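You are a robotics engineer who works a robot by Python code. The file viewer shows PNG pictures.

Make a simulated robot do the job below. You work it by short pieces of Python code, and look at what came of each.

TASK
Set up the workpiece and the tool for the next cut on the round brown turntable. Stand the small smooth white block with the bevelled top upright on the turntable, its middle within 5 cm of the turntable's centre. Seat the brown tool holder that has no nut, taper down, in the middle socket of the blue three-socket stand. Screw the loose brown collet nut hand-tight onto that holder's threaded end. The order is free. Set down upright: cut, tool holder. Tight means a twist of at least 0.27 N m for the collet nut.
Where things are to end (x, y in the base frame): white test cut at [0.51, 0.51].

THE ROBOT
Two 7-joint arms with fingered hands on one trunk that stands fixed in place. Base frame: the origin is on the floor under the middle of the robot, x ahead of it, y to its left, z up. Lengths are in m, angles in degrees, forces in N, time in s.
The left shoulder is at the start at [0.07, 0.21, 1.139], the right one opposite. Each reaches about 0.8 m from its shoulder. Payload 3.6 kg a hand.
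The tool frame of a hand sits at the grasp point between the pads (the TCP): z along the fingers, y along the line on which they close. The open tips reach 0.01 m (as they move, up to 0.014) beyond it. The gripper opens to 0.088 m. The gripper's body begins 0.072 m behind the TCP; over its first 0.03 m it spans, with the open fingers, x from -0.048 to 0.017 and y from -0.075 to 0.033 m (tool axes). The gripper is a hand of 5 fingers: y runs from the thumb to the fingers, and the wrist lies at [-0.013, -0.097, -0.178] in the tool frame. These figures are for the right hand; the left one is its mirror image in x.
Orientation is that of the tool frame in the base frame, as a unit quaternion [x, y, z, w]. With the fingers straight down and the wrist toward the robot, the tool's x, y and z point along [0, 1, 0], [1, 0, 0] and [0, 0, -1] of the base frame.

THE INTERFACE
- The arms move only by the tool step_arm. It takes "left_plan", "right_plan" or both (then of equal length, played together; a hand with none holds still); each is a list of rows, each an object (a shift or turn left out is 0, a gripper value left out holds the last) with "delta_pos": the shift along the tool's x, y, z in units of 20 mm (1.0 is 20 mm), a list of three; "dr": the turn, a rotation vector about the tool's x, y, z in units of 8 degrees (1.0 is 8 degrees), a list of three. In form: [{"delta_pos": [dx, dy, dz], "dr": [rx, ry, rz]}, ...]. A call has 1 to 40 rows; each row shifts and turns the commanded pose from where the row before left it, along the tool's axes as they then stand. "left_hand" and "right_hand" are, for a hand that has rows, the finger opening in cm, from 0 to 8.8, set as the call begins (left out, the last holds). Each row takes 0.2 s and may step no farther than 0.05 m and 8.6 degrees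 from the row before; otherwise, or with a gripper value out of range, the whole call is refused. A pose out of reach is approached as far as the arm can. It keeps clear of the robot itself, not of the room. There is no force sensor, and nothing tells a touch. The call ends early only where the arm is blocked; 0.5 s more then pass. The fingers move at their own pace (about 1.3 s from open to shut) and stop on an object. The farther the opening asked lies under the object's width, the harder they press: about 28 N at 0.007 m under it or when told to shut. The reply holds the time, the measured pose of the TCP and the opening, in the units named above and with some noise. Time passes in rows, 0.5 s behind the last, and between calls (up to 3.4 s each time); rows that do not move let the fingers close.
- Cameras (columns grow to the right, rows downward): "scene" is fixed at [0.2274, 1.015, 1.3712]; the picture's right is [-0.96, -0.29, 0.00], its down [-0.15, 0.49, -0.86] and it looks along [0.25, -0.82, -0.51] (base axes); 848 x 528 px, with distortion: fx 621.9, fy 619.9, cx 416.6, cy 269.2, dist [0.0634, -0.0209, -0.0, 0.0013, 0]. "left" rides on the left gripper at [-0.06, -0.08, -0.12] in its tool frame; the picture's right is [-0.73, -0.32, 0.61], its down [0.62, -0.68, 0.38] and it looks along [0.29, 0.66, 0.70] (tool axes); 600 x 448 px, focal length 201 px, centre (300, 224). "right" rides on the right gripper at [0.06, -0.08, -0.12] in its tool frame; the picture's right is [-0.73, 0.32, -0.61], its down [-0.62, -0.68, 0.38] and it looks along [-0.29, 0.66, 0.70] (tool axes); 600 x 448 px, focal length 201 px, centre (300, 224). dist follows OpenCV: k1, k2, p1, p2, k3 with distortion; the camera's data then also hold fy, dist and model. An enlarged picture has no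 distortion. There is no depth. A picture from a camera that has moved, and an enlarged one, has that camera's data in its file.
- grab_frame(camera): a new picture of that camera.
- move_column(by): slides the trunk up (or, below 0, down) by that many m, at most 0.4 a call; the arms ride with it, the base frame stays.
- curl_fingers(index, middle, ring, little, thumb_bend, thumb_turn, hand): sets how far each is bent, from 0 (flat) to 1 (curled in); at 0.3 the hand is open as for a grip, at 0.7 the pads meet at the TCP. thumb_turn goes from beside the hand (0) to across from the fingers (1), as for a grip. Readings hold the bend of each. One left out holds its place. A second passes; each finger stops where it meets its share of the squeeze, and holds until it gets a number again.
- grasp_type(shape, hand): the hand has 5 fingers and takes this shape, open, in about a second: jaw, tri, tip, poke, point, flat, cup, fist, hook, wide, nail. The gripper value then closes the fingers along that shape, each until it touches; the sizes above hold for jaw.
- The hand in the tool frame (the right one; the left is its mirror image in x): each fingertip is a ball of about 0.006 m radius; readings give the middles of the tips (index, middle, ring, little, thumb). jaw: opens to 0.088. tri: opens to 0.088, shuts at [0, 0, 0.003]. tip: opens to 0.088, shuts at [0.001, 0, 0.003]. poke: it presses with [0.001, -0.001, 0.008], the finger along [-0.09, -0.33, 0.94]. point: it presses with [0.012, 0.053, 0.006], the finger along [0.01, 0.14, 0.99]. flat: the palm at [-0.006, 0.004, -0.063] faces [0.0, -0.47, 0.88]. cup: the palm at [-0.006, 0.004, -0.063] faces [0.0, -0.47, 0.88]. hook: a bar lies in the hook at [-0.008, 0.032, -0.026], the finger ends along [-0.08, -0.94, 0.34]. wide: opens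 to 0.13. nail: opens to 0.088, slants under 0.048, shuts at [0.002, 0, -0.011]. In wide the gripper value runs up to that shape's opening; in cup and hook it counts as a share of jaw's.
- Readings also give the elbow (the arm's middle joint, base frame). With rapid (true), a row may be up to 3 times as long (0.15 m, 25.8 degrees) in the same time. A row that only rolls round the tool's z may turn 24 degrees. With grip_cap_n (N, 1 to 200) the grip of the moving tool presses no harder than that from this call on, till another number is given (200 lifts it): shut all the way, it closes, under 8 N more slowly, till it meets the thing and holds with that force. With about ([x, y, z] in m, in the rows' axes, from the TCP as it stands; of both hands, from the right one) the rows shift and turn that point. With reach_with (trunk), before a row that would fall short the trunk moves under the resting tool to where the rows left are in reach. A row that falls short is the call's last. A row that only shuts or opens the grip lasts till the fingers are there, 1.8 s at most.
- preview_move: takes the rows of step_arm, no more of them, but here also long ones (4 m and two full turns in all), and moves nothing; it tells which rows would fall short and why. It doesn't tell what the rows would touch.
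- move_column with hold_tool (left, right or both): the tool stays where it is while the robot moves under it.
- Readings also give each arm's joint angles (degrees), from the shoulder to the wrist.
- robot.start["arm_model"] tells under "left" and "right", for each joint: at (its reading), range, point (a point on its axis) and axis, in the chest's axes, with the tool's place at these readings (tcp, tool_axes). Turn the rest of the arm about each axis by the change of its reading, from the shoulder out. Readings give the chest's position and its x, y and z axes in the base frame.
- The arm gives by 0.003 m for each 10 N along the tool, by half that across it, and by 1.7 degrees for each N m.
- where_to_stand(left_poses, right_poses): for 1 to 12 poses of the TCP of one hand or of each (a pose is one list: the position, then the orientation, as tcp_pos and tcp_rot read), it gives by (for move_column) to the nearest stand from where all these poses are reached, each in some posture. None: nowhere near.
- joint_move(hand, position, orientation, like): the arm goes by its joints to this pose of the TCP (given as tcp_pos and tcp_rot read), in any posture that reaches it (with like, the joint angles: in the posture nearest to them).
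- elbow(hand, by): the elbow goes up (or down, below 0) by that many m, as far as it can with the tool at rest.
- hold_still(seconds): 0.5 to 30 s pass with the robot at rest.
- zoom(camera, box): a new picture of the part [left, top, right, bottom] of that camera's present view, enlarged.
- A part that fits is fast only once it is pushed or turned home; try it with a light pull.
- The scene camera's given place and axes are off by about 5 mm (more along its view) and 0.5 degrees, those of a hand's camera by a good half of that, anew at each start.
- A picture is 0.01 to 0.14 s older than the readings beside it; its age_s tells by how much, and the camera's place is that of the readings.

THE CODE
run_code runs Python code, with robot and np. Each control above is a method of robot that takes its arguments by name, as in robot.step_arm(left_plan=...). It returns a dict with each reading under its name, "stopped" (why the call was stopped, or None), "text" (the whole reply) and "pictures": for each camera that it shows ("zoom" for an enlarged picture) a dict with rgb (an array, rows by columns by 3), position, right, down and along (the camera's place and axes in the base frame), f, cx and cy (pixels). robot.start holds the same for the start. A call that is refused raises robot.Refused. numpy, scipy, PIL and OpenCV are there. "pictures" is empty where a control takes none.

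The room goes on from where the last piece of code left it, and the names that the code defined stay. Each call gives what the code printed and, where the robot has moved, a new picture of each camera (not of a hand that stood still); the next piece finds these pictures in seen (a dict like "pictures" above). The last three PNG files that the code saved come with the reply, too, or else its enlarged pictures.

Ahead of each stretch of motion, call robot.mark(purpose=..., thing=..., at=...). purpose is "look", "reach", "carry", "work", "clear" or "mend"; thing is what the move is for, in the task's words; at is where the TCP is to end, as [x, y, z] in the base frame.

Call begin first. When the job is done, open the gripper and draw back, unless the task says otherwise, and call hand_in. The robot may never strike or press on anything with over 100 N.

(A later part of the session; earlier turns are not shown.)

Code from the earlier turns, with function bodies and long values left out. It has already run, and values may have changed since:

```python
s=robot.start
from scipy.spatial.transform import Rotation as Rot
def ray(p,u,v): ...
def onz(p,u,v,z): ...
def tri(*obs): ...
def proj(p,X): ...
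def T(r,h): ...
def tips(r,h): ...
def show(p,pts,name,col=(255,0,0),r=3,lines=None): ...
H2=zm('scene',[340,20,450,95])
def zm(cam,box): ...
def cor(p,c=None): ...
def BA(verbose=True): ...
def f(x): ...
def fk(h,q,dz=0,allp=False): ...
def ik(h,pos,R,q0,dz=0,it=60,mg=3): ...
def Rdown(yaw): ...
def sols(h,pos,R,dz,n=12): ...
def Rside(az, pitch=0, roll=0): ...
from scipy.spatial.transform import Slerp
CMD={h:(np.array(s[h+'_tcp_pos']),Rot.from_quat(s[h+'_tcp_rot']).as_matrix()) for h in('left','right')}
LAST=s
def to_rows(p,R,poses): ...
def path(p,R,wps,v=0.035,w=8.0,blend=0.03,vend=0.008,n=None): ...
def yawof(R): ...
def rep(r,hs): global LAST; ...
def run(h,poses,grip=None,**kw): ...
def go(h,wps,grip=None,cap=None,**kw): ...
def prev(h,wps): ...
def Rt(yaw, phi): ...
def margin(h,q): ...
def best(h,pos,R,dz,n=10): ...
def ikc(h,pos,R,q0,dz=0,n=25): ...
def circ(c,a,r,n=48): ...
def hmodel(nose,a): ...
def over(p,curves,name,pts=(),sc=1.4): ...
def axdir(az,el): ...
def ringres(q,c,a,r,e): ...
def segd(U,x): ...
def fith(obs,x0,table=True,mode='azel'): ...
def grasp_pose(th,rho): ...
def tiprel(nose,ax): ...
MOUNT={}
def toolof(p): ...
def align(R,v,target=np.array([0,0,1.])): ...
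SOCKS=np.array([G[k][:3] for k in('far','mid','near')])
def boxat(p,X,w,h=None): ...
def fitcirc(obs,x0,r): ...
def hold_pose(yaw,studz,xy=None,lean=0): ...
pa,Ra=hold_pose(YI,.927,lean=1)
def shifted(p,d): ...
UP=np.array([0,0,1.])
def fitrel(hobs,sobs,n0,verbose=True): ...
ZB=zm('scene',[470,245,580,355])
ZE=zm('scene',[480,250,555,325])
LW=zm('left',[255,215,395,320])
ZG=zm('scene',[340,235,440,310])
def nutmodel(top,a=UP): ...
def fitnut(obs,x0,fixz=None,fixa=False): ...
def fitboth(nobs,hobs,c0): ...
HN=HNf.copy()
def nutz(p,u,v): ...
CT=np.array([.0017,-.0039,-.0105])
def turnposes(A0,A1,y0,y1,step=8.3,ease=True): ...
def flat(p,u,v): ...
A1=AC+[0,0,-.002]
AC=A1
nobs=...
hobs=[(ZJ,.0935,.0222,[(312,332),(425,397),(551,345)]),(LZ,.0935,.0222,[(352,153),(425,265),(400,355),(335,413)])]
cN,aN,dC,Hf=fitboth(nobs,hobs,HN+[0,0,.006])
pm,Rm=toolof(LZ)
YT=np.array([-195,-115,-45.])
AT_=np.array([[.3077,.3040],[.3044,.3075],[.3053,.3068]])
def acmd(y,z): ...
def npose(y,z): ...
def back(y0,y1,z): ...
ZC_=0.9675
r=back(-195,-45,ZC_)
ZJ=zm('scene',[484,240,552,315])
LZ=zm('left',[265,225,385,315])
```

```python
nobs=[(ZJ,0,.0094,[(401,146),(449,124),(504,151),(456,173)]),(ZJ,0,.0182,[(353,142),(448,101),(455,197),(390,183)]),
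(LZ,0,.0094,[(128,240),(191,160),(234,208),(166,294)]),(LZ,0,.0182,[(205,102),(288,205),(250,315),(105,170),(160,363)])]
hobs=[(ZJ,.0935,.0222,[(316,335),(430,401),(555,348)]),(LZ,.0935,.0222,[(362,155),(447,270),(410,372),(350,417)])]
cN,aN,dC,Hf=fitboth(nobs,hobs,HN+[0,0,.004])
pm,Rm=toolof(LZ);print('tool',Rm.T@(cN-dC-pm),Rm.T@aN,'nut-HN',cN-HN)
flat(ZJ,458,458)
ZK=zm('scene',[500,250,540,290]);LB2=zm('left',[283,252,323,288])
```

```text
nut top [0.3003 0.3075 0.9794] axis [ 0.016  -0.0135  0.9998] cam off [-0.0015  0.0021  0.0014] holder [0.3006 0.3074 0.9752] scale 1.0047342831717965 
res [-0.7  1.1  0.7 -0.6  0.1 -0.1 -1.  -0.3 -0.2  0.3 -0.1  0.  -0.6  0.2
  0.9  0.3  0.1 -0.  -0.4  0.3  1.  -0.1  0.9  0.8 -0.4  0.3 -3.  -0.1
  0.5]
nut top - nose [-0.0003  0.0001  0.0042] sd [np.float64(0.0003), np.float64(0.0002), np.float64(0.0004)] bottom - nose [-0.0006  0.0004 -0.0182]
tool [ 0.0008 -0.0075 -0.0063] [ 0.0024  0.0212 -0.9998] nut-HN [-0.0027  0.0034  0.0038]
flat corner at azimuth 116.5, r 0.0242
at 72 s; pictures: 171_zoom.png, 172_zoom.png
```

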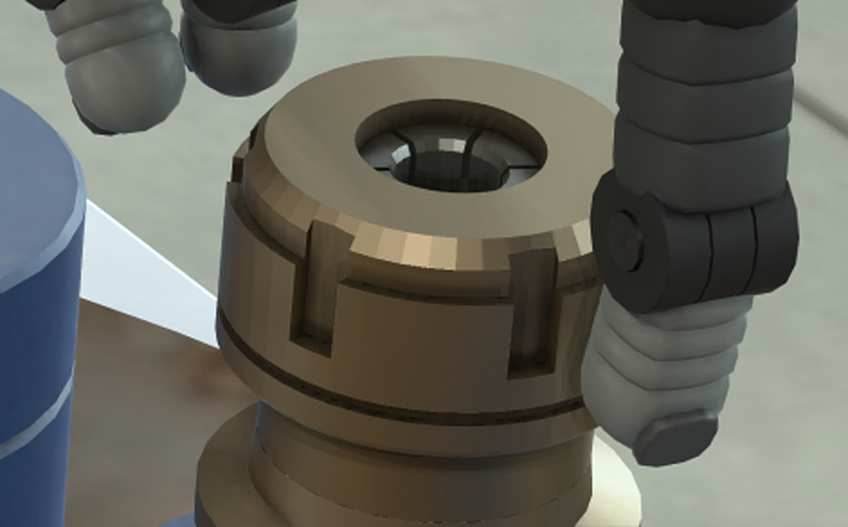

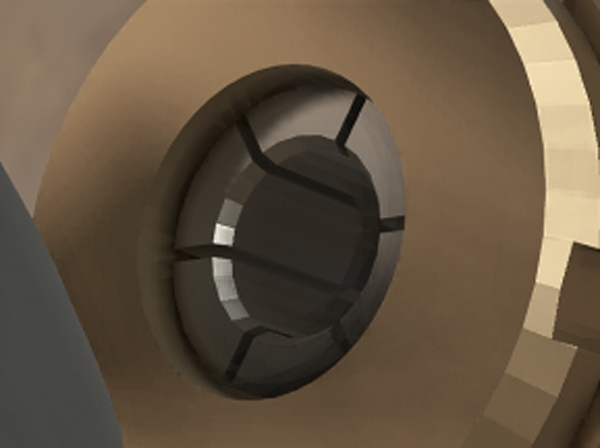

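```python
CT=np.array([.0012,-.0045,-.0095]);AT_=np.array([[.3062,.3045],[.3037,.3073],[.3039,.3072]])
R0=Rdown(-45);pg=np.r_[np.array([.3022,.3087])-(R0@np.r_[CT[:2],0])[:2],.9645]
def stroke(y0,y1,z0,z1,step=8.4,first=None):
    n=int(np.ceil(abs(y1-y0)/step))+1;w=np.ones(n);w[0]=w[-1]=.5;f=np.cumsum(w)/w.sum()
    out=[npose(y0+(y1-y0)*a,z0+(z1-z0)*min(1,a*4)) for a in f]
    d=CMD['left'][0]-npose(y0,z0)[0]
    return [(p+d*max(0,1-(i+1)/4),R) for i,(p,R) in enumerate(out)]
r=run('left',[(pg,R0)],grip=5.2)
r=run('left',[CMD['left']]+stroke(-45,-195,.9645,.9635),grip=0,grip_cap_n=18)
print(r['left_fingertips'])
ZJ=zm('scene',[484,240,552,315]);LZ=zm('left',[265,225,385,315]);print(toolof(LZ)[0]-CMD['left'][0]);ZK=zm('scene',[500,250,540,290])
```

```text
left t 72.7 pos [0.305  0.3018 0.9663] yaw -45.0 err mm [ 0.5 -2.9  1.8] deg [-0.17 -0.19  0.03] w 0.0516 q [91.0, 103.8, -127.2, 134.8, 72.2, -28.8, -14.8] bend [0.45, 0.47, 0.95, 0.96, 0.47, 1.0] chest z 1.2969
left t 77.9 pos [0.3016 0.3054 0.9653] yaw 164.9 err mm [-0.6 -1.4  1.8] deg [-0.21  0.27 -0.11] w 0.0308 q [105.7, 56.3, -140.4, 118.1, 105.4, -81.6, -144.3] bend [0.58, 0.59, 1.0, 1.0, 0.55, 1.0] chest z 1.2944
[[-0.0081, 0.0181, 0.0029], [0.007, 0.0187, 0.003], [0.0207, -0.0035, -0.0553], [0.0315, -0.005, -0.0594], [0.0001, -0.0278, 0.002]]
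[-0.0005 -0.0023  0.0021]
at 78 s; pictures: scene, left, 175_zoom.png, 176_zoom.png, 177_zoom.png
```

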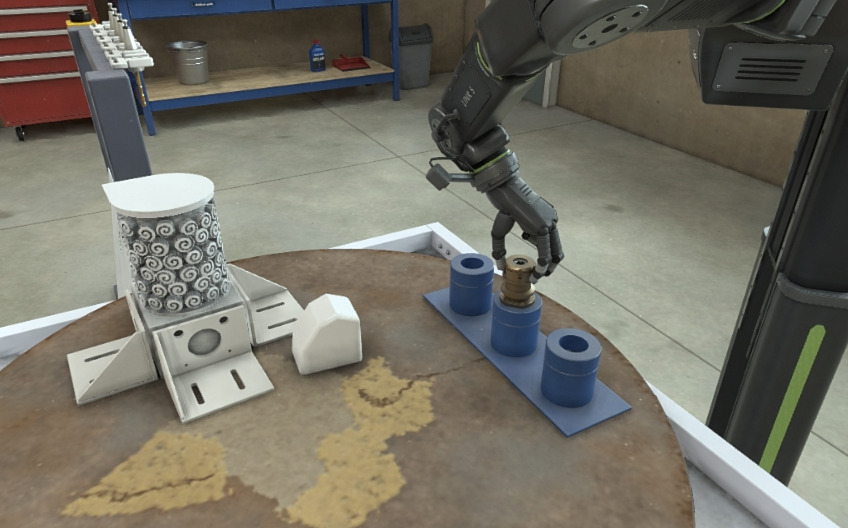

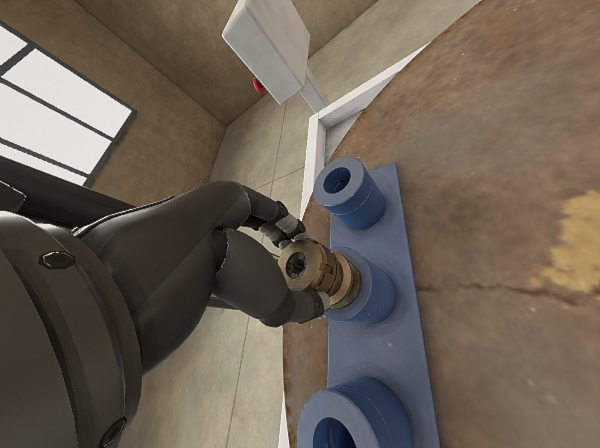

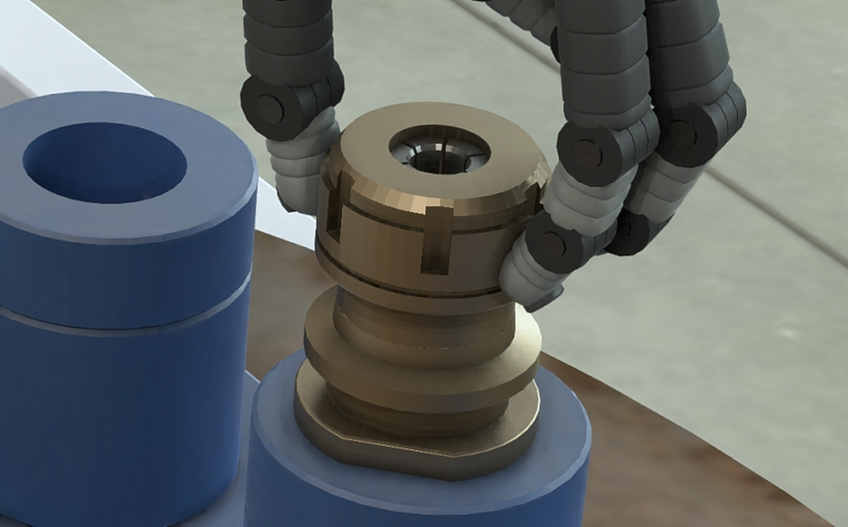

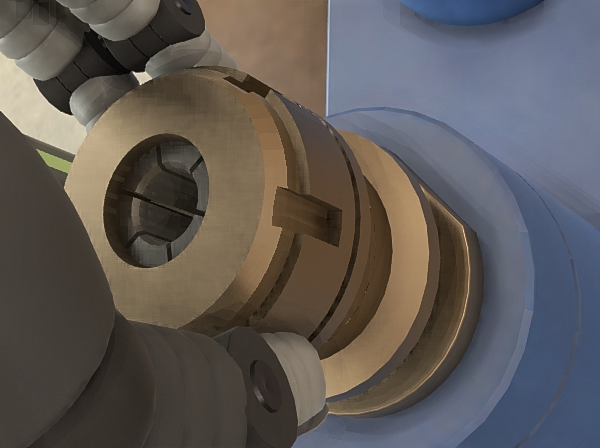

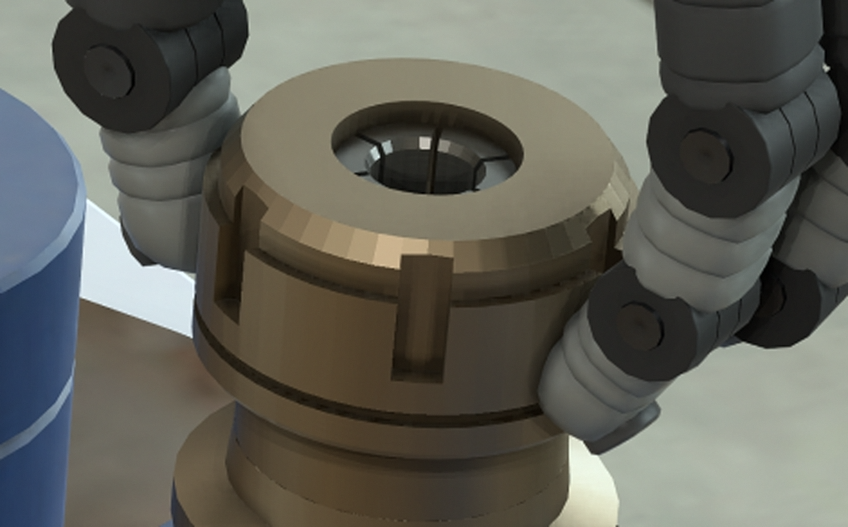

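```python
flat(ZJ,340,435);flat(ZJ,452,452)
HC_=np.array([.3023,.3045])
for az in(55,62,70):
  for pt in(0,6):
    RR=Rside(az,pt,5);print(az,pt,'y axis',RR[:,1].round(2))
    PR=np.r_[HC_,.9268]-RR@[0,0,.003]
    mid=(np.array([.36,.10,1.06]),Slerp([0,1],Rot.from_matrix([CMD['right'][1],RR]))(.65).as_matrix())
    wp=[mid,(PR-RR[:,2]*.11+[0,0,.015],RR),(PR,RR)]
    t=robot.preview_move(right_plan=to_rows(*CMD['right'],wp))['text'];print(t.split('\n')[0])
q=np.array(LAST['right_joint angles']);RR=Rside(62,3,5);PR=np.r_[HC_,.9268]-RR@[0,0,.003]
mid=(np.array([.36,.10,1.06]),Slerp([0,1],Rot.from_matrix([CMD['right'][1],RR]))(.65).as_matrix())
for p_,R_ in path(*CMD['right'],[mid,(PR-RR[:,2]*.11+[0,0,.015],RR),(PR,RR)])[::-3][::-1]:
    q,ok=ikc('right',p_,R_,q,.155,8);print(p_,ok,q.round(),fk('right',q,.155,True)[2][[3,5]].round(2).tolist())
```

```text
flat corner at azimuth 60.1, r 0.0232
flat corner at azimuth 115.3, r 0.0220
55 0 y axis [ 0.82 -0.57 -0.09]
right hand would fall short: row 1, 2, 3 (row 1: the arm would meet the robot's body; short by 0.031 m and 6.0 degrees; no clear posture reaches the last pose from here; with reach_with the robot looks for a place from which the rows are in reach)
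55 6 y axis [ 0.81 -0.58 -0.09]
right hand would fall short: row 1, 2, 3 (row 1: the arm would meet the robot's body; short by 0.023 m and 5.0 degrees; no clear posture reaches the last pose from here; with reach_with the robot looks for a place from which the rows are in reach)
62 0 y axis [ 0.88 -0.47 -0.09]
right hand would fall short: row 1, 2, 3 (row 1: the arm would meet the robot's body; short by 0.02 m and 4.0 degrees; no clear posture reaches the last pose from here; it does with the tool turned by [2.0, -1.0, 30.0] degrees about the base axes; with reach_with the robot looks for a place from which the rows are in reach)
62 6 y axis [ 0.88 -0.48 -0.09]
right hand would fall short: row 1, 2, 3 (row 1: joint 6 at its end (1 is at the shoulder); short by 0.011 m and 2.0 degrees; no clear posture reaches the last pose from here; it does with the tool turned by [4.0, 2.0, 30.0] degrees about the base axes; with reach_with the robot looks for a place from which the rows are in reach)
70 0 y axis [ 0.94 -0.34 -0.09]
right hand would fall short: row 1, 2, 3 (row 1: joint 5 at its end (1 is at the shoulder); short by 0.055 m and 11.0 degrees; the last pose is in reach with the trunk moved by -0.55 m; with reach_with the robot looks for a place from which the rows are in reach)
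70 6 y axis [ 0.93 -0.35 -0.09]
right hand would fall short: row 1, 2, 3 (row 1: joint 5 at its end (1 is at the shoulder); short by 0.029 m and 5.0 degrees; the last pose is in reach with the trunk moved by -0.55 m; with reach_with the robot looks for a place from which the rows are in reach)
[0.5361 0.0301 1.2491] True [ 127.   16. -112.   98.  -94.   63.  -89.] [[0.32, -0.27, 1.47], [0.43, -0.0, 1.42]]
[0.4692 0.0567 1.1773] True [ 126.   17. -119.  122. -123.   56.  -41.] [[0.32, -0.28, 1.46], [0.35, -0.02, 1.32]]
[0.4022 0.0832 1.1054] True [ 120.    3. -130.  135. -156.   71.   11.] [[0.35, -0.2, 1.43], [0.27, -0.02, 1.22]]
[0.3381 0.1208 1.0377] False [ 116.  -23. -140.  131. -163.   81.   49.] [[0.33, -0.07, 1.39], [0.22, 0.0, 1.13]]
[0.2786 0.1771 0.9774] False [  96.  -23. -136.  118. -164.   81.   45.] [[0.35, -0.07, 1.3], [0.19, 0.06, 1.09]]
[0.2731 0.2496 0.9381] False [  79.  -23. -130.  102. -164.   81.   35.] [[0.33, -0.07, 1.22], [0.18, 0.12, 1.06]]
[0.3009 0.3019 0.927 ] False [  78.  -23. -130.   99. -164.   81.   35.] [[0.33, -0.07, 1.22], [0.19, 0.13, 1.06]]
at 78 s; pictures: scene
```

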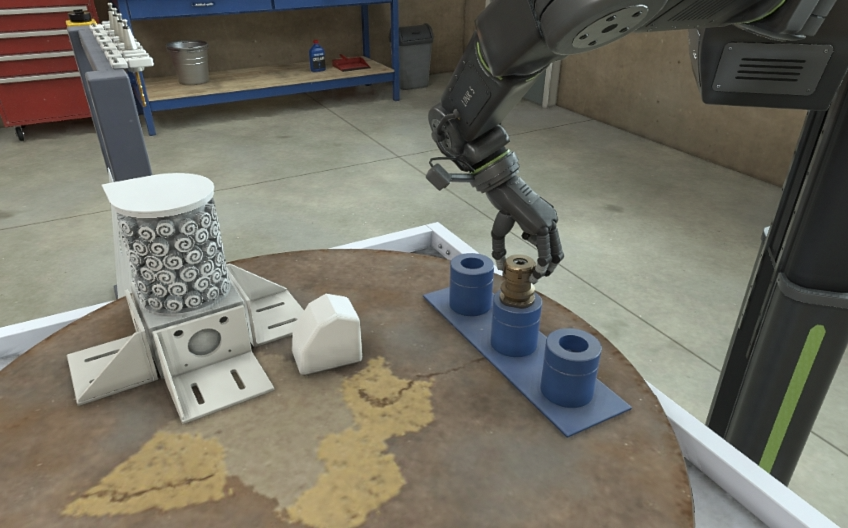

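```python
def pose7(p,R): return [float(a) for a in np.r_[p,Rot.from_matrix(R).as_quat()]]
for az in(75,82,90,100):
  for pt in(20,30):
    RR=Rside(az,pt,0);PR=np.r_[HC_,.9285]-RR@[0,0,.003]
    w=robot.where_to_stand(right_poses=[pose7(PR,RR)])
    so=sols('right',PR,RR,.155,14);so.sort(key=lambda q:-margin('right',q))
    print(az,pt,w['text'][:90],[(q.round().astype(int).tolist(),fk('right',q,.155,True)[2][3].round(2).tolist()) for q in so[:2]])
```

```text
75 20 by: -0.5 [([-1, -13, -71, 80, 112, 39, -36], [0.07, -0.12, 1.0]), ([-16, -20, -55, 80, 101, 23, -45], [0.01, -0.08, 1.02])]
75 30 by: -0.5 [([18, -12, -89, 83, 137, 62, -39], [0.16, -0.12, 1.01]), ([39, -15, -109, 83, -26, -74, 161], [0.24, -0.11, 1.06])]
82 20 by: -0.4 [([1, -10, -70, 82, -58, -32, 136], [0.08, -0.13, 1.0]), ([41, -11, -113, 82, 144, 64, -6], [0.26, -0.13, 1.06])]
82 30 by: -0.4 [([24, -9, -93, 85, 145, 58, -39], [0.19, -0.14, 1.02]), ([-14, -20, -55, 85, -46, -29, 96], [0.02, -0.08, 1.02])]
90 20 by: 0.0 [([-1, -10, -64, 84, -39, -22, 113], [0.08, -0.13, 1.0]), ([-1, -10, -63, 84, -39, -22, 113], [0.08, -0.13, 1.0])]
90 30 by: 0.0 [([-14, -20, -51, 87, -22, -27, 69], [0.02, -0.08, 1.02]), ([-14, -20, -51, 87, -22, -27, 69], [0.02, -0.08, 1.02])]
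100 20 by: -0.1 [([32, -2, -94, 84, -37, -31, 152], [0.23, -0.17, 1.03]), ([27, -2, -89, 84, 145, 29, -35], [0.21, -0.17, 1.02])]
100 30 by: 0.0 [([51, -7, -112, 88, -20, -47, 159], [0.3, -0.14, 1.1]), ([-11, -20, -47, 88, 4, -31, 42], [0.03, -0.09, 1.01])]
at 78 s; pictures: scene
```

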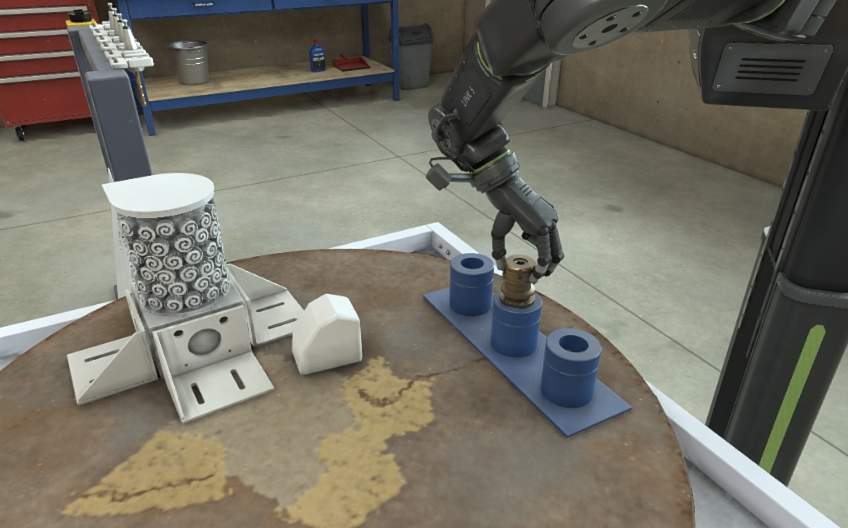

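```python
for az in(95,105,115,125):
  for pt in(25,35):
    RR=Rside(az,pt,0);PR=np.r_[HC_,.9285]-RR@[0,0,.003];res=[]
    for via,fr in[([.42,.10,1.10],.5),([.36,.12,1.06],.8),([.45,.12,1.10],1.)]:
        mid=(np.array(via),Slerp([0,1],Rot.from_matrix([CMD['right'][1],RR]))(fr).as_matrix())
        wp=[mid,(PR-RR[:,2]*.09,RR),(PR,RR)]
        t=robot.preview_move(right_plan=to_rows(*CMD['right'],wp))['text'].split('\n')[0];res.append(t[28:130] if 'short' in t else 'OK')
    q,ok=ikc('right',PR,RR,[90,-10,-135,100,-150,60,20],.155,10)
    print(az,pt,ok,q.round(),res)
```

```text
95 25 False [  74.  -23. -124.   89. -164.   62.   -9.] [' row 2, 3 (row 2: joint 5 at its end (1 is at the shoulder); short by 0.136 m and 22.0 degrees; anothe', ' row 1, 2, 3 (row 1: joint 5 at its end (1 is at the shoulder); short by 0.028 m and 5.0 degrees; anot', " row 2, 3 (row 2: the arm would meet the robot's body; short by 0.083 m and 0.0 degrees; another postu"]
95 35 False [  78.  -23. -125.   90. -164.   56.  -11.] [' row 2, 3 (row 2: joint 5 at its end (1 is at the shoulder); short by 0.095 m and 13.0 degrees; anothe', ' row 1, 2, 3 (row 1: joint 5 at its end (1 is at the shoulder); short by 0.006 m and 1.0 degrees; anot', ' row 2, 3 (row 2: joint 5 at its end (1 is at the shoulder); short by 0.155 m and 0.0 degrees; another']
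105 25 True [  -5.  -16.  -49.   85. -159.   29. -143.] [" row 3 (row 3: the arm would meet the robot's body; short by 0.025 m and 0.0 degrees; another posture ", " row 3 (row 3: the arm would meet the robot's body; short by 0.023 m and 0.0 degrees; another posture ", " row 3 (row 3: the arm would meet the robot's body; short by 0.022 m and 0.0 degrees; another posture "]
105 35 False [  80.  -23. -127.   87. -164.   45.  -15.] [' row 2, 3 (row 2: joint 5 at its end (1 is at the shoulder); short by 0.078 m and 11.0 degrees; anothe', ' row 2, 3 (row 2: joint 5 at its end (1 is at the shoulder); short by 0.1 m and 8.0 degrees; another p', ' row 2, 3 (row 2: joint 5 at its end (1 is at the shoulder); short by 0.047 m and 0.0 degrees; another']
115 25 True [  19.   -4.  -70.   82. -150.   23. -121.] ['OK', 'OK', 'OK']
115 35 True [  12.   -9.  -61.   86. -160.   38. -129.] ['OK', 'OK', 'OK']
125 25 True [  44.   -2.  -96.   77. -142.    8.  -98.] ['OK', 'OK', 'OK']
125 35 True [  45.   -3.  -94.   81. -149.   21.  -96.] ['OK', 'OK', 'OK']
at 78 s; pictures: scene
```

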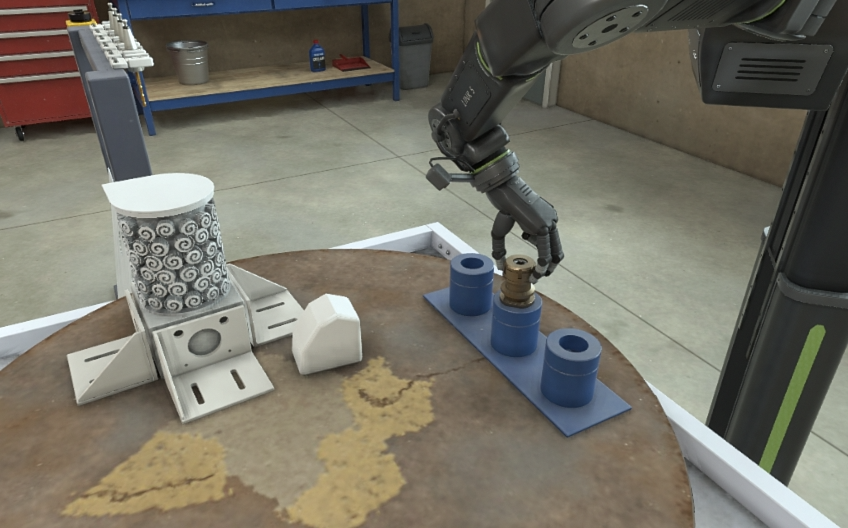

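```python
def tri_tool(*obs):
    A=np.zeros((3,3));b=np.zeros(3);rs=[]
    for p,(pt,R),u,v in obs:
        o,d=ray(cor(p),u,v);o=R.T@(o-pt);d=R.T@d;M=np.eye(3)-np.outer(d,d);A+=M;b+=M@o;rs.append((o,M))
    X=np.linalg.solve(A,b);return X,[round(float(np.linalg.norm(M@(X-o))),4) for o,M in rs]
TG=toolof(LW);TB=(np.array([.3005,.3040,.9345]),Ra)
print('little PIP',tri_tool((ZG,TG,283/1.4,95/1.4),(ZB,TB,505,84)))
print('little DIP',tri_tool((ZG,TG,342/1.4,125/1.4),(ZB,TB,474,134)))
print('ring DIP',tri_tool((ZG,TG,407/1.4,160/1.4),(ZB,TB,457,160)))
def on_x(p,TT,u,v,x):
    o,d=ray(cor(p),u,v);o=TT[1].T@(o-TT[0]);d=TT[1].T@d;return o+d*(x-o[0])/d[0]
T0=(np.array(s['right_tcp_pos']),Rdown(0))
print('open right hand, index DIP/PIP/MCP',[on_x(H2,T0,*a) for a in[(209,342,.013),(233,256,.015),(290,85,.015)]],'thumb IP/MCP/base',[on_x(H2,T0,*a) for a in[(589,340,.008),(552,205,0),(495,60,0)]])
TZ=toolof(LZ)
print('closed left hand, index DIP/PIP',[on_x(ZJ,(TZ[0]+[-.0035,.002,0],TZ[1]),*a) for a in[(552,243,-.015),(585,157,-.017)]],'thumb IP',on_x(ZJ,(TZ[0]+[-.0035,.002,0],TZ[1]),270,109,-.008))
a=zm('scene',[460,130,600,310])
```

```text
little PIP (array([ 0.0435,  0.0103, -0.0381]), [0.0001, 0.0001])
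little DIP (array([ 0.0363, -0.0051, -0.0403]), [0.0005, 0.0005])
ring DIP (array([ 0.0266, -0.0053, -0.0327]), [0.0003, 0.0003])
open right hand, index DIP/PIP/MCP [array([ 0.013 ,  0.0439, -0.0117]), array([ 0.015 ,  0.0363, -0.0317]), array([ 0.015 ,  0.0211, -0.0693])] thumb IP/MCP/base [array([ 0.008 , -0.0459, -0.0165]), array([ 0.    , -0.0349, -0.0437]), array([ 0.    , -0.0219, -0.074 ])]
closed left hand, index DIP/PIP [array([-0.015 ,  0.0236, -0.0085]), array([-0.017 ,  0.0287, -0.0288])] thumb IP [-0.008  -0.0357 -0.0154]
at 78 s; pictures: 220_zoom.png
```

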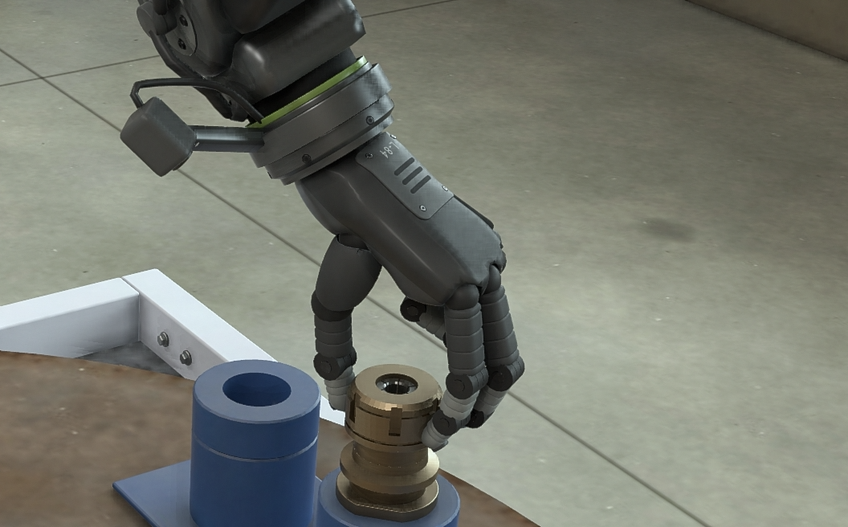

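```python
def rpose(az,pt=8,roll=6):
    RR=Rside(az,pt,roll);return np.r_[HC_,.9290]-RR@[0,-.002,.003]-[0,0,.0025],RR
for az in(90,94,98):
    PR,RR=rpose(az);dr=axdir(az-25,0)
    print(az,PR,[robot.where_to_stand(right_poses=[pose7(PR-dr*d+[0,0,u],RR)])['text'][:12] for d,u in[(0,0),(.04,0),(.075,.01),(.09,.05)]],robot.where_to_stand(right_poses=[pose7(np.array([.31,.15,1.02]),RR)])['text'][:12])
PR,RR=rpose(94);dr=axdir(69,0)
q0=np.array(LAST['right_joint angles'])
for seed in([35,-2,-95,90,-45,-25,150],[35,-2,-95,90,140,25,-30]):
    q=np.array(seed,float);print()
    for p_ in(PR,PR-dr*.075,np.array([.30,.17,1.0])):
        q,ok=ik('right',p_,RR,q,.155,100);print(p_,ok,q.round(),fk('right',q,.155,True)[2][[3,5]].round(2).tolist())
    for f in np.linspace(0,1,7):
        p,R,P,_=fk('right',q0+(q-q0)*f,.155,True);print('   ',p.round(2),'wrist',P[5].round(2),'cam',(p+R@MOUNT['right'][0]).round(2))
```

```text
90 [0.3043 0.3015 0.9267] ['by: -0.1', 'by: -0.1', 'by: 0.0', 'by: 0.0'] by: 0.0
94 [0.3045 0.3016 0.9267] ['by: -0.4', 'by: 0.0', 'by: 0.0', 'by: 0.0'] by: 0.0
98 [0.3047 0.3018 0.9267] ['by: -0.4', 'by: 0.0', 'by: 0.0', 'by: 0.0'] by: 0.0

[0.3045 0.3016 0.9267] True [ 16.  -4. -80.  79. -61. -23. 168.] [[0.16, -0.16, 1.0], [0.22, 0.12, 0.95]]
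[0.2776 0.2316 0.9267] True [ 12.  10. -82.  95. -60. -25. 166.] [[0.14, -0.24, 0.99], [0.19, 0.05, 0.95]]
[0.3  0.17 1.  ] True [ 22.  23. -84. 116. -39. -33. 154.] [[0.18, -0.3, 1.02], [0.21, -0.01, 1.02]]
    [0.56 0.02 1.28] wrist [0.47 0.   1.46] cam [0.48 0.08 1.41]
    [0.52 0.11 1.19] wrist [0.48 0.01 1.35] cam [0.52 0.09 1.34]
    [0.46 0.17 1.14] wrist [0.46 0.   1.25] cam [0.53 0.06 1.23]
    [0.42 0.19 1.09] wrist [0.42 0.   1.17] cam [0.46 0.04 1.09]
    [0.37 0.2  1.06] wrist [ 0.36 -0.    1.1 ] cam [0.32 0.05 1.03]
    [0.33 0.19 1.03] wrist [ 0.29 -0.01  1.05] cam [0.23 0.07 1.06]
    [0.3  0.17 1.  ] wrist [ 0.21 -0.01  1.02] cam [0.23 0.06 1.08]

[0.3045 0.3016 0.9267] True [ 14.  -4. -79.  79. 119.  22. -13.] [[0.15, -0.16, 1.0], [0.22, 0.12, 0.95]]
[0.2776 0.2316 0.9267] True [ 11.  10. -80.  95. 121.  24. -16.] [[0.13, -0.23, 0.99], [0.19, 0.05, 0.95]]
[0.3  0.17 1.  ] True [ 21.  23. -83. 116. 142.  33. -27.] [[0.18, -0.3, 1.02], [0.21, -0.01, 1.02]]
    [0.56 0.02 1.28] wrist [0.47 0.   1.46] cam [0.48 0.08 1.41]
    [0.41 0.1  1.19] wrist [0.48 0.01 1.35] cam [0.47 0.1  1.33]
    [0.31 0.14 1.23] wrist [0.46 0.01 1.25] cam [0.46 0.1  1.25]
    [0.34 0.15 1.28] wrist [0.42 0.   1.17] cam [0.42 0.1  1.16]
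    [0.41 0.15 1.22] wrist [ 0.36 -0.    1.1 ] cam [0.34 0.09 1.09]
    [0.4  0.16 1.1 ] wrist [ 0.29 -0.01  1.05] cam [0.26 0.08 1.08]
    [0.3  0.17 1.  ] wrist [ 0.21 -0.01  1.02] cam [0.23 0.06 1.08]
at 78 s; pictures: scene
```

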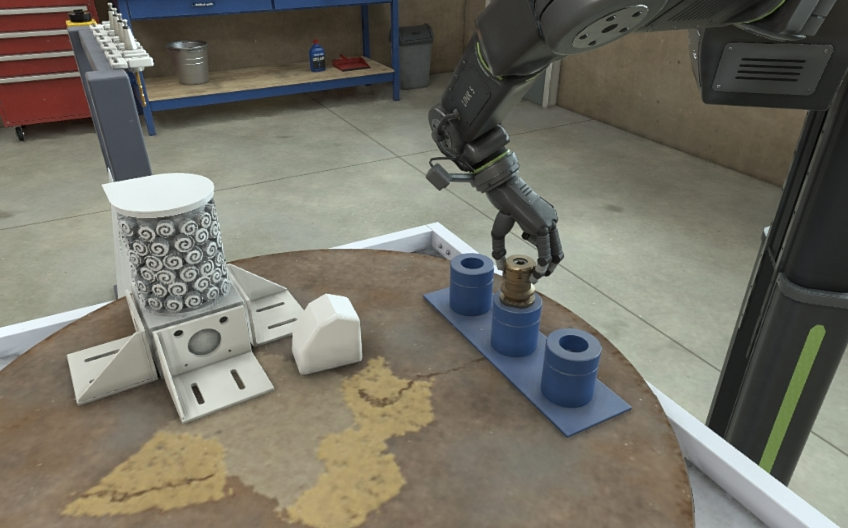

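```python
for az in(86,90,94,98):
    row=[]
    for pt in(5,10,15,20):
        for ro in(0,6):
            PR,RR=rpose(az,pt,ro);row.append(f"{pt}/{ro}:{robot.where_to_stand(right_poses=[pose7(PR,RR)])['text'][4:12]}")
    print(az,row)
PR,RR=rpose(94,10,6)
print(robot.preview_move(right_plan=to_rows(*CMD['right'],[(PR,RR)]))['text'])
for q1 in(0,15,30,45,60,75):
    q,ok=ik('right',PR,RR,[q1,-5,-65-q1,80,130,30,-20],.155,100);print(ok,q.round(),fk('right',q,.155,True)[2][3].round(2))
```

```text
86 ['5/0:-0.4', '5/6:-0.1', '10/0:-0.1', '10/6:-0.1', '15/0:-0.1', '15/6:-0.1', '20/0:-0.1', '20/6:-0.4']
90 ['5/0:-0.4', '5/6:-0.4', '10/0:-0.1', '10/6:-0.1', '15/0:-0.1', '15/6:-0.1', '20/0:0.0', '20/6:0.0']
94 ['5/0:-0.4', '5/6:-0.4', '10/0:-0.4', '10/6:-0.1', '15/0:-0.1', '15/6:-0.1', '20/0:-0.1', '20/6:0.0']
98 ['5/0:-0.4', '5/6:-0.4', '10/0:-0.4', '10/6:-0.1', '15/0:-0.4', '15/6:-0.1', '20/0:-0.1', '20/6:-0.1']
right hand would fall short: row 1 (row 1: joint 5 at its end (1 is at the shoulder); short by 0.189 m and 29.0 degrees; another posture of the arm reaches the last pose; with reach_with the robot looks for a place from which the rows are in reach)
right fingertips at the last pose, as now bent (base frame): [[0.352, 0.306, 0.927], [0.352, 0.304, 0.913], [0.35, 0.299, 0.9], [0.348, 0.281, 0.89], [0.253, 0.299, 0.933]]
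True [ 11.  -5. -74.  80. 127.  19. -28.] [ 0.13 -0.16  1.  ]
True [ 16.  -4. -81.  80. 125.  24. -18.] [ 0.16 -0.16  1.  ]
True [ 23.  -3. -89.  80. 125.  30.  -9.] [ 0.19 -0.17  1.01]
True [ 30.  -3. -97.  80. 127.  36.  -1.] [ 0.22 -0.16  1.03]
True [  37.   -5. -106.   80.  130.   42.    7.] [ 0.25 -0.16  1.05]
True [  44.   -7. -114.   80.  134.   47.   13.] [ 0.27 -0.15  1.07]
at 78 s; pictures: scene
```

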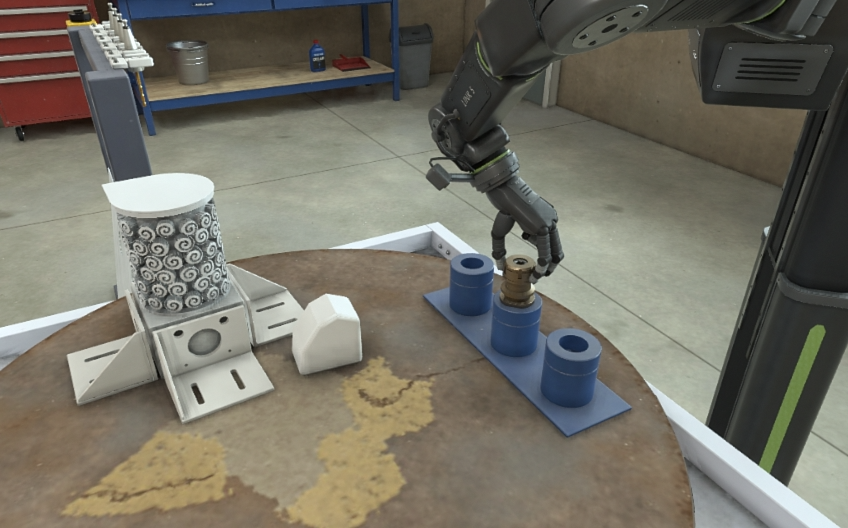

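```python
for az in(82,86,90,94,98):
    row=[]
    for pt in(5,10,15):
        PR,RR=rpose(az,pt,6);t=robot.preview_move(right_plan=to_rows(*CMD['right'],[(PR,RR)]))['text']
        row.append((pt,'posture' if 'another posture' in t else t[70:200]))
    print(az,row)
```

```text
82 [(5, ' the shoulder); short by 0.209 m and 34.0 degrees; the last pose is in reach with the trunk moved by -0.05 m; with reach_with the '), (10, ' the shoulder); short by 0.184 m and 28.0 degrees; the last pose is in reach with the trunk moved by -0.05 m; with reach_with the '), (15, ' at the shoulder); short by 0.151 m and 22.0 degrees; the last pose is in reach with the trunk moved by -0.05 m; with reach_with t')]
86 [(5, ' the shoulder); short by 0.211 m and 34.0 degrees; the last pose is in reach with the trunk moved by -0.1 m; with reach_with the r'), (10, ' the shoulder); short by 0.189 m and 29.0 degrees; the last pose is in reach with the trunk moved by -0.05 m; with reach_with the '), (15, 'posture')]
90 [(5, ' the shoulder); short by 0.209 m and 34.0 degrees; the last pose is in reach with the trunk moved by -0.05 m; with reach_with the '), (10, ' the shoulder); short by 0.195 m and 30.0 degrees; the last pose is in reach with the trunk moved by -0.05 m; with reach_with the '), (15, 'posture')]
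94 [(5, ' the shoulder); short by 0.204 m and 33.0 degrees; the last pose is in reach with the trunk moved by -0.05 m; with reach_with the '), (10, 'posture'), (15, 'posture')]
98 [(5, ' the shoulder); short by 0.195 m and 32.0 degrees; the last pose is in reach with the trunk moved by -0.05 m; with reach_with the '), (10, 'posture'), (15, 'posture')]
at 78 s; pictures: scene
```

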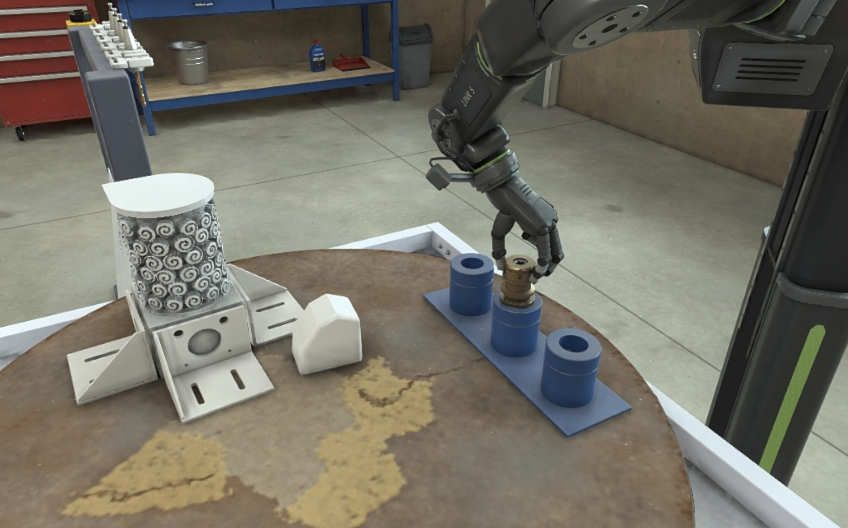

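```python
robot.mark(purpose='work',thing='brown collet nut',at=[0.306,0.303,0.965])
r=back(-195,-45,.9645)
PR,RR=rpose(93,14,6);dr=axdir(68,0);print(PR)
via=np.array([.278,.18,.99])
ql,ok=ik('right',via,RR,[30,20,-92,116,142,38,-20],.155,100);print(ok,ql.round())
robot.mark(purpose='reach',thing='brown tool holder (to steady it)',at=[float(a) for a in PR])
try:
    r=robot.joint_move(hand='right',position=[float(a) for a in via],orientation=[float(a) for a in Rot.from_matrix(RR).as_quat()],like=[float(a) for a in ql])
    CMD['right']=(via,RR);rep(r,['right']);print(r['text'][:300])
    print(robot.preview_move(right_plan=to_rows(*CMD['right'],[(PR-dr*.08+[0,0,.008],RR),(PR-dr*.04,RR),(PR,RR)]))['text'])
except robot.Refused as e: print('refused',e)
```

```text
left t 81.8 pos [0.3053 0.2996 0.9663] yaw -45.0 err mm [-0.9 -3.6  1.8] deg [-0.11 -0.04  0.03] w 0.0612 q [85.9, 102.9, -122.3, 135.0, 71.9, -27.9, -13.2] bend [0.42, 0.42, 0.95, 0.97, 0.42, 0.99] chest z 1.2931
[0.3044 0.3016 0.927 ]
True [ 29.  20. -95. 118. 143.  46. -25.]
right t 87.0 pos [0.2775 0.1805 0.99  ] yaw 1.6 err mm [-0.5  0.5  0. ] deg [-0.11  0.03  0.05] w 0.0879 q [28.8, 20.6, -94.3, 118.3, 143.0, 46.3, -25.8] bend [0.3, 0.3, 0.3, 0.3, 0.3, 0.97] chest z 1.2939
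t: 87.0
left_tcp_pos: [0.3053, 0.2995, 0.9662]
left_tcp_rot: [0.924, 0.383, 0.001, 0.001]
left_grip_width: 0.0612
left_shape: tri
left_bend: [0.42, 0.42, 0.95, 0.97, 0.42, 0.99]
left_fingertips: [[-0.007, 0.0359, 0.0026], [0.0066, 0.037, 0.0034], [0.0206, -0.0061, -0.0469], [0.0314, -0.0058, -0.0518
every row is in reach
right fingertips at the last pose, as now bent (base frame): [[0.353, 0.306, 0.926], [0.353, 0.304, 0.913], [0.352, 0.297, 0.9], [0.35, 0.279, 0.891], [0.255, 0.301, 0.932]]
at 87 s; pictures: scene, right, left
```

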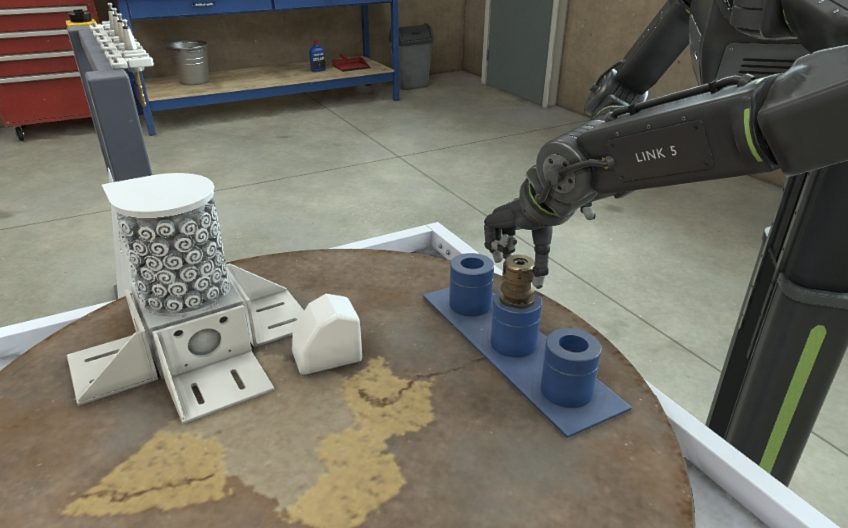

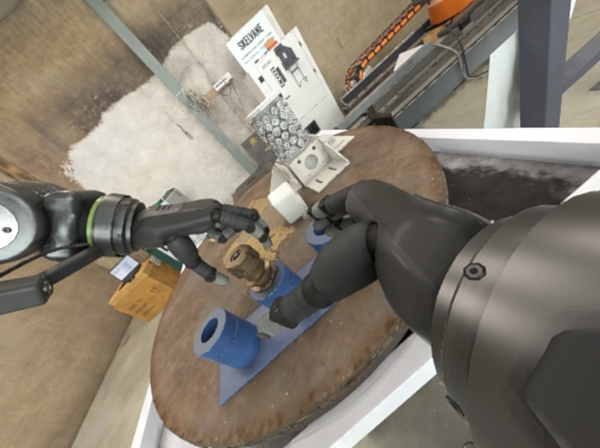

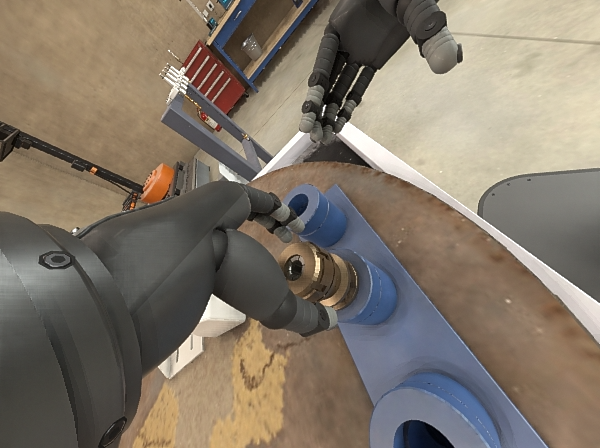

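```python
r=go('right',[(PR-dr*.085+[0,0,.008],RR),(PR-dr*.05,RR)],blend=.02)
RA=zm('right',[190,170,370,350]);LC2=zm('left',[265,120,505,340]);ZL=zm('scene',[470,225,610,330])
pm,Rm=toolof(RA);print(pm-CMD['right'][0]);tp=pm+np.array(r['right_fingertips'])@Rm.T
cur=[circ(np.r_[S_[:2],.9175],UP,.0315) for S_ in(SOCKS[0],np.r_[.302,.304,0])]+hmodel(np.r_[HC_,.9755],UP)[2:6]
over(RA,cur,'a.png',tp,sc=2);over(LC2,cur,'b.png',tp,sc=2);over(ZL,cur,'c.png',tp)
```

```text
right t 88.6 pos [0.2874 0.2546 0.9293] yaw 1.5 err mm [ 1.7 -0.7  2.3] deg [ 0.   -0.21 -0.04] w 0.0879 q [24.0, 6.2, -92.7, 94.0, 133.5, 38.0, -17.9] bend [0.3, 0.3, 0.3, 0.3, 0.3, 0.97] chest z 1.2939
[0.0031 0.0005 0.0024]
at 89 s; pictures: scene, right, a.png, b.png, c.png
```

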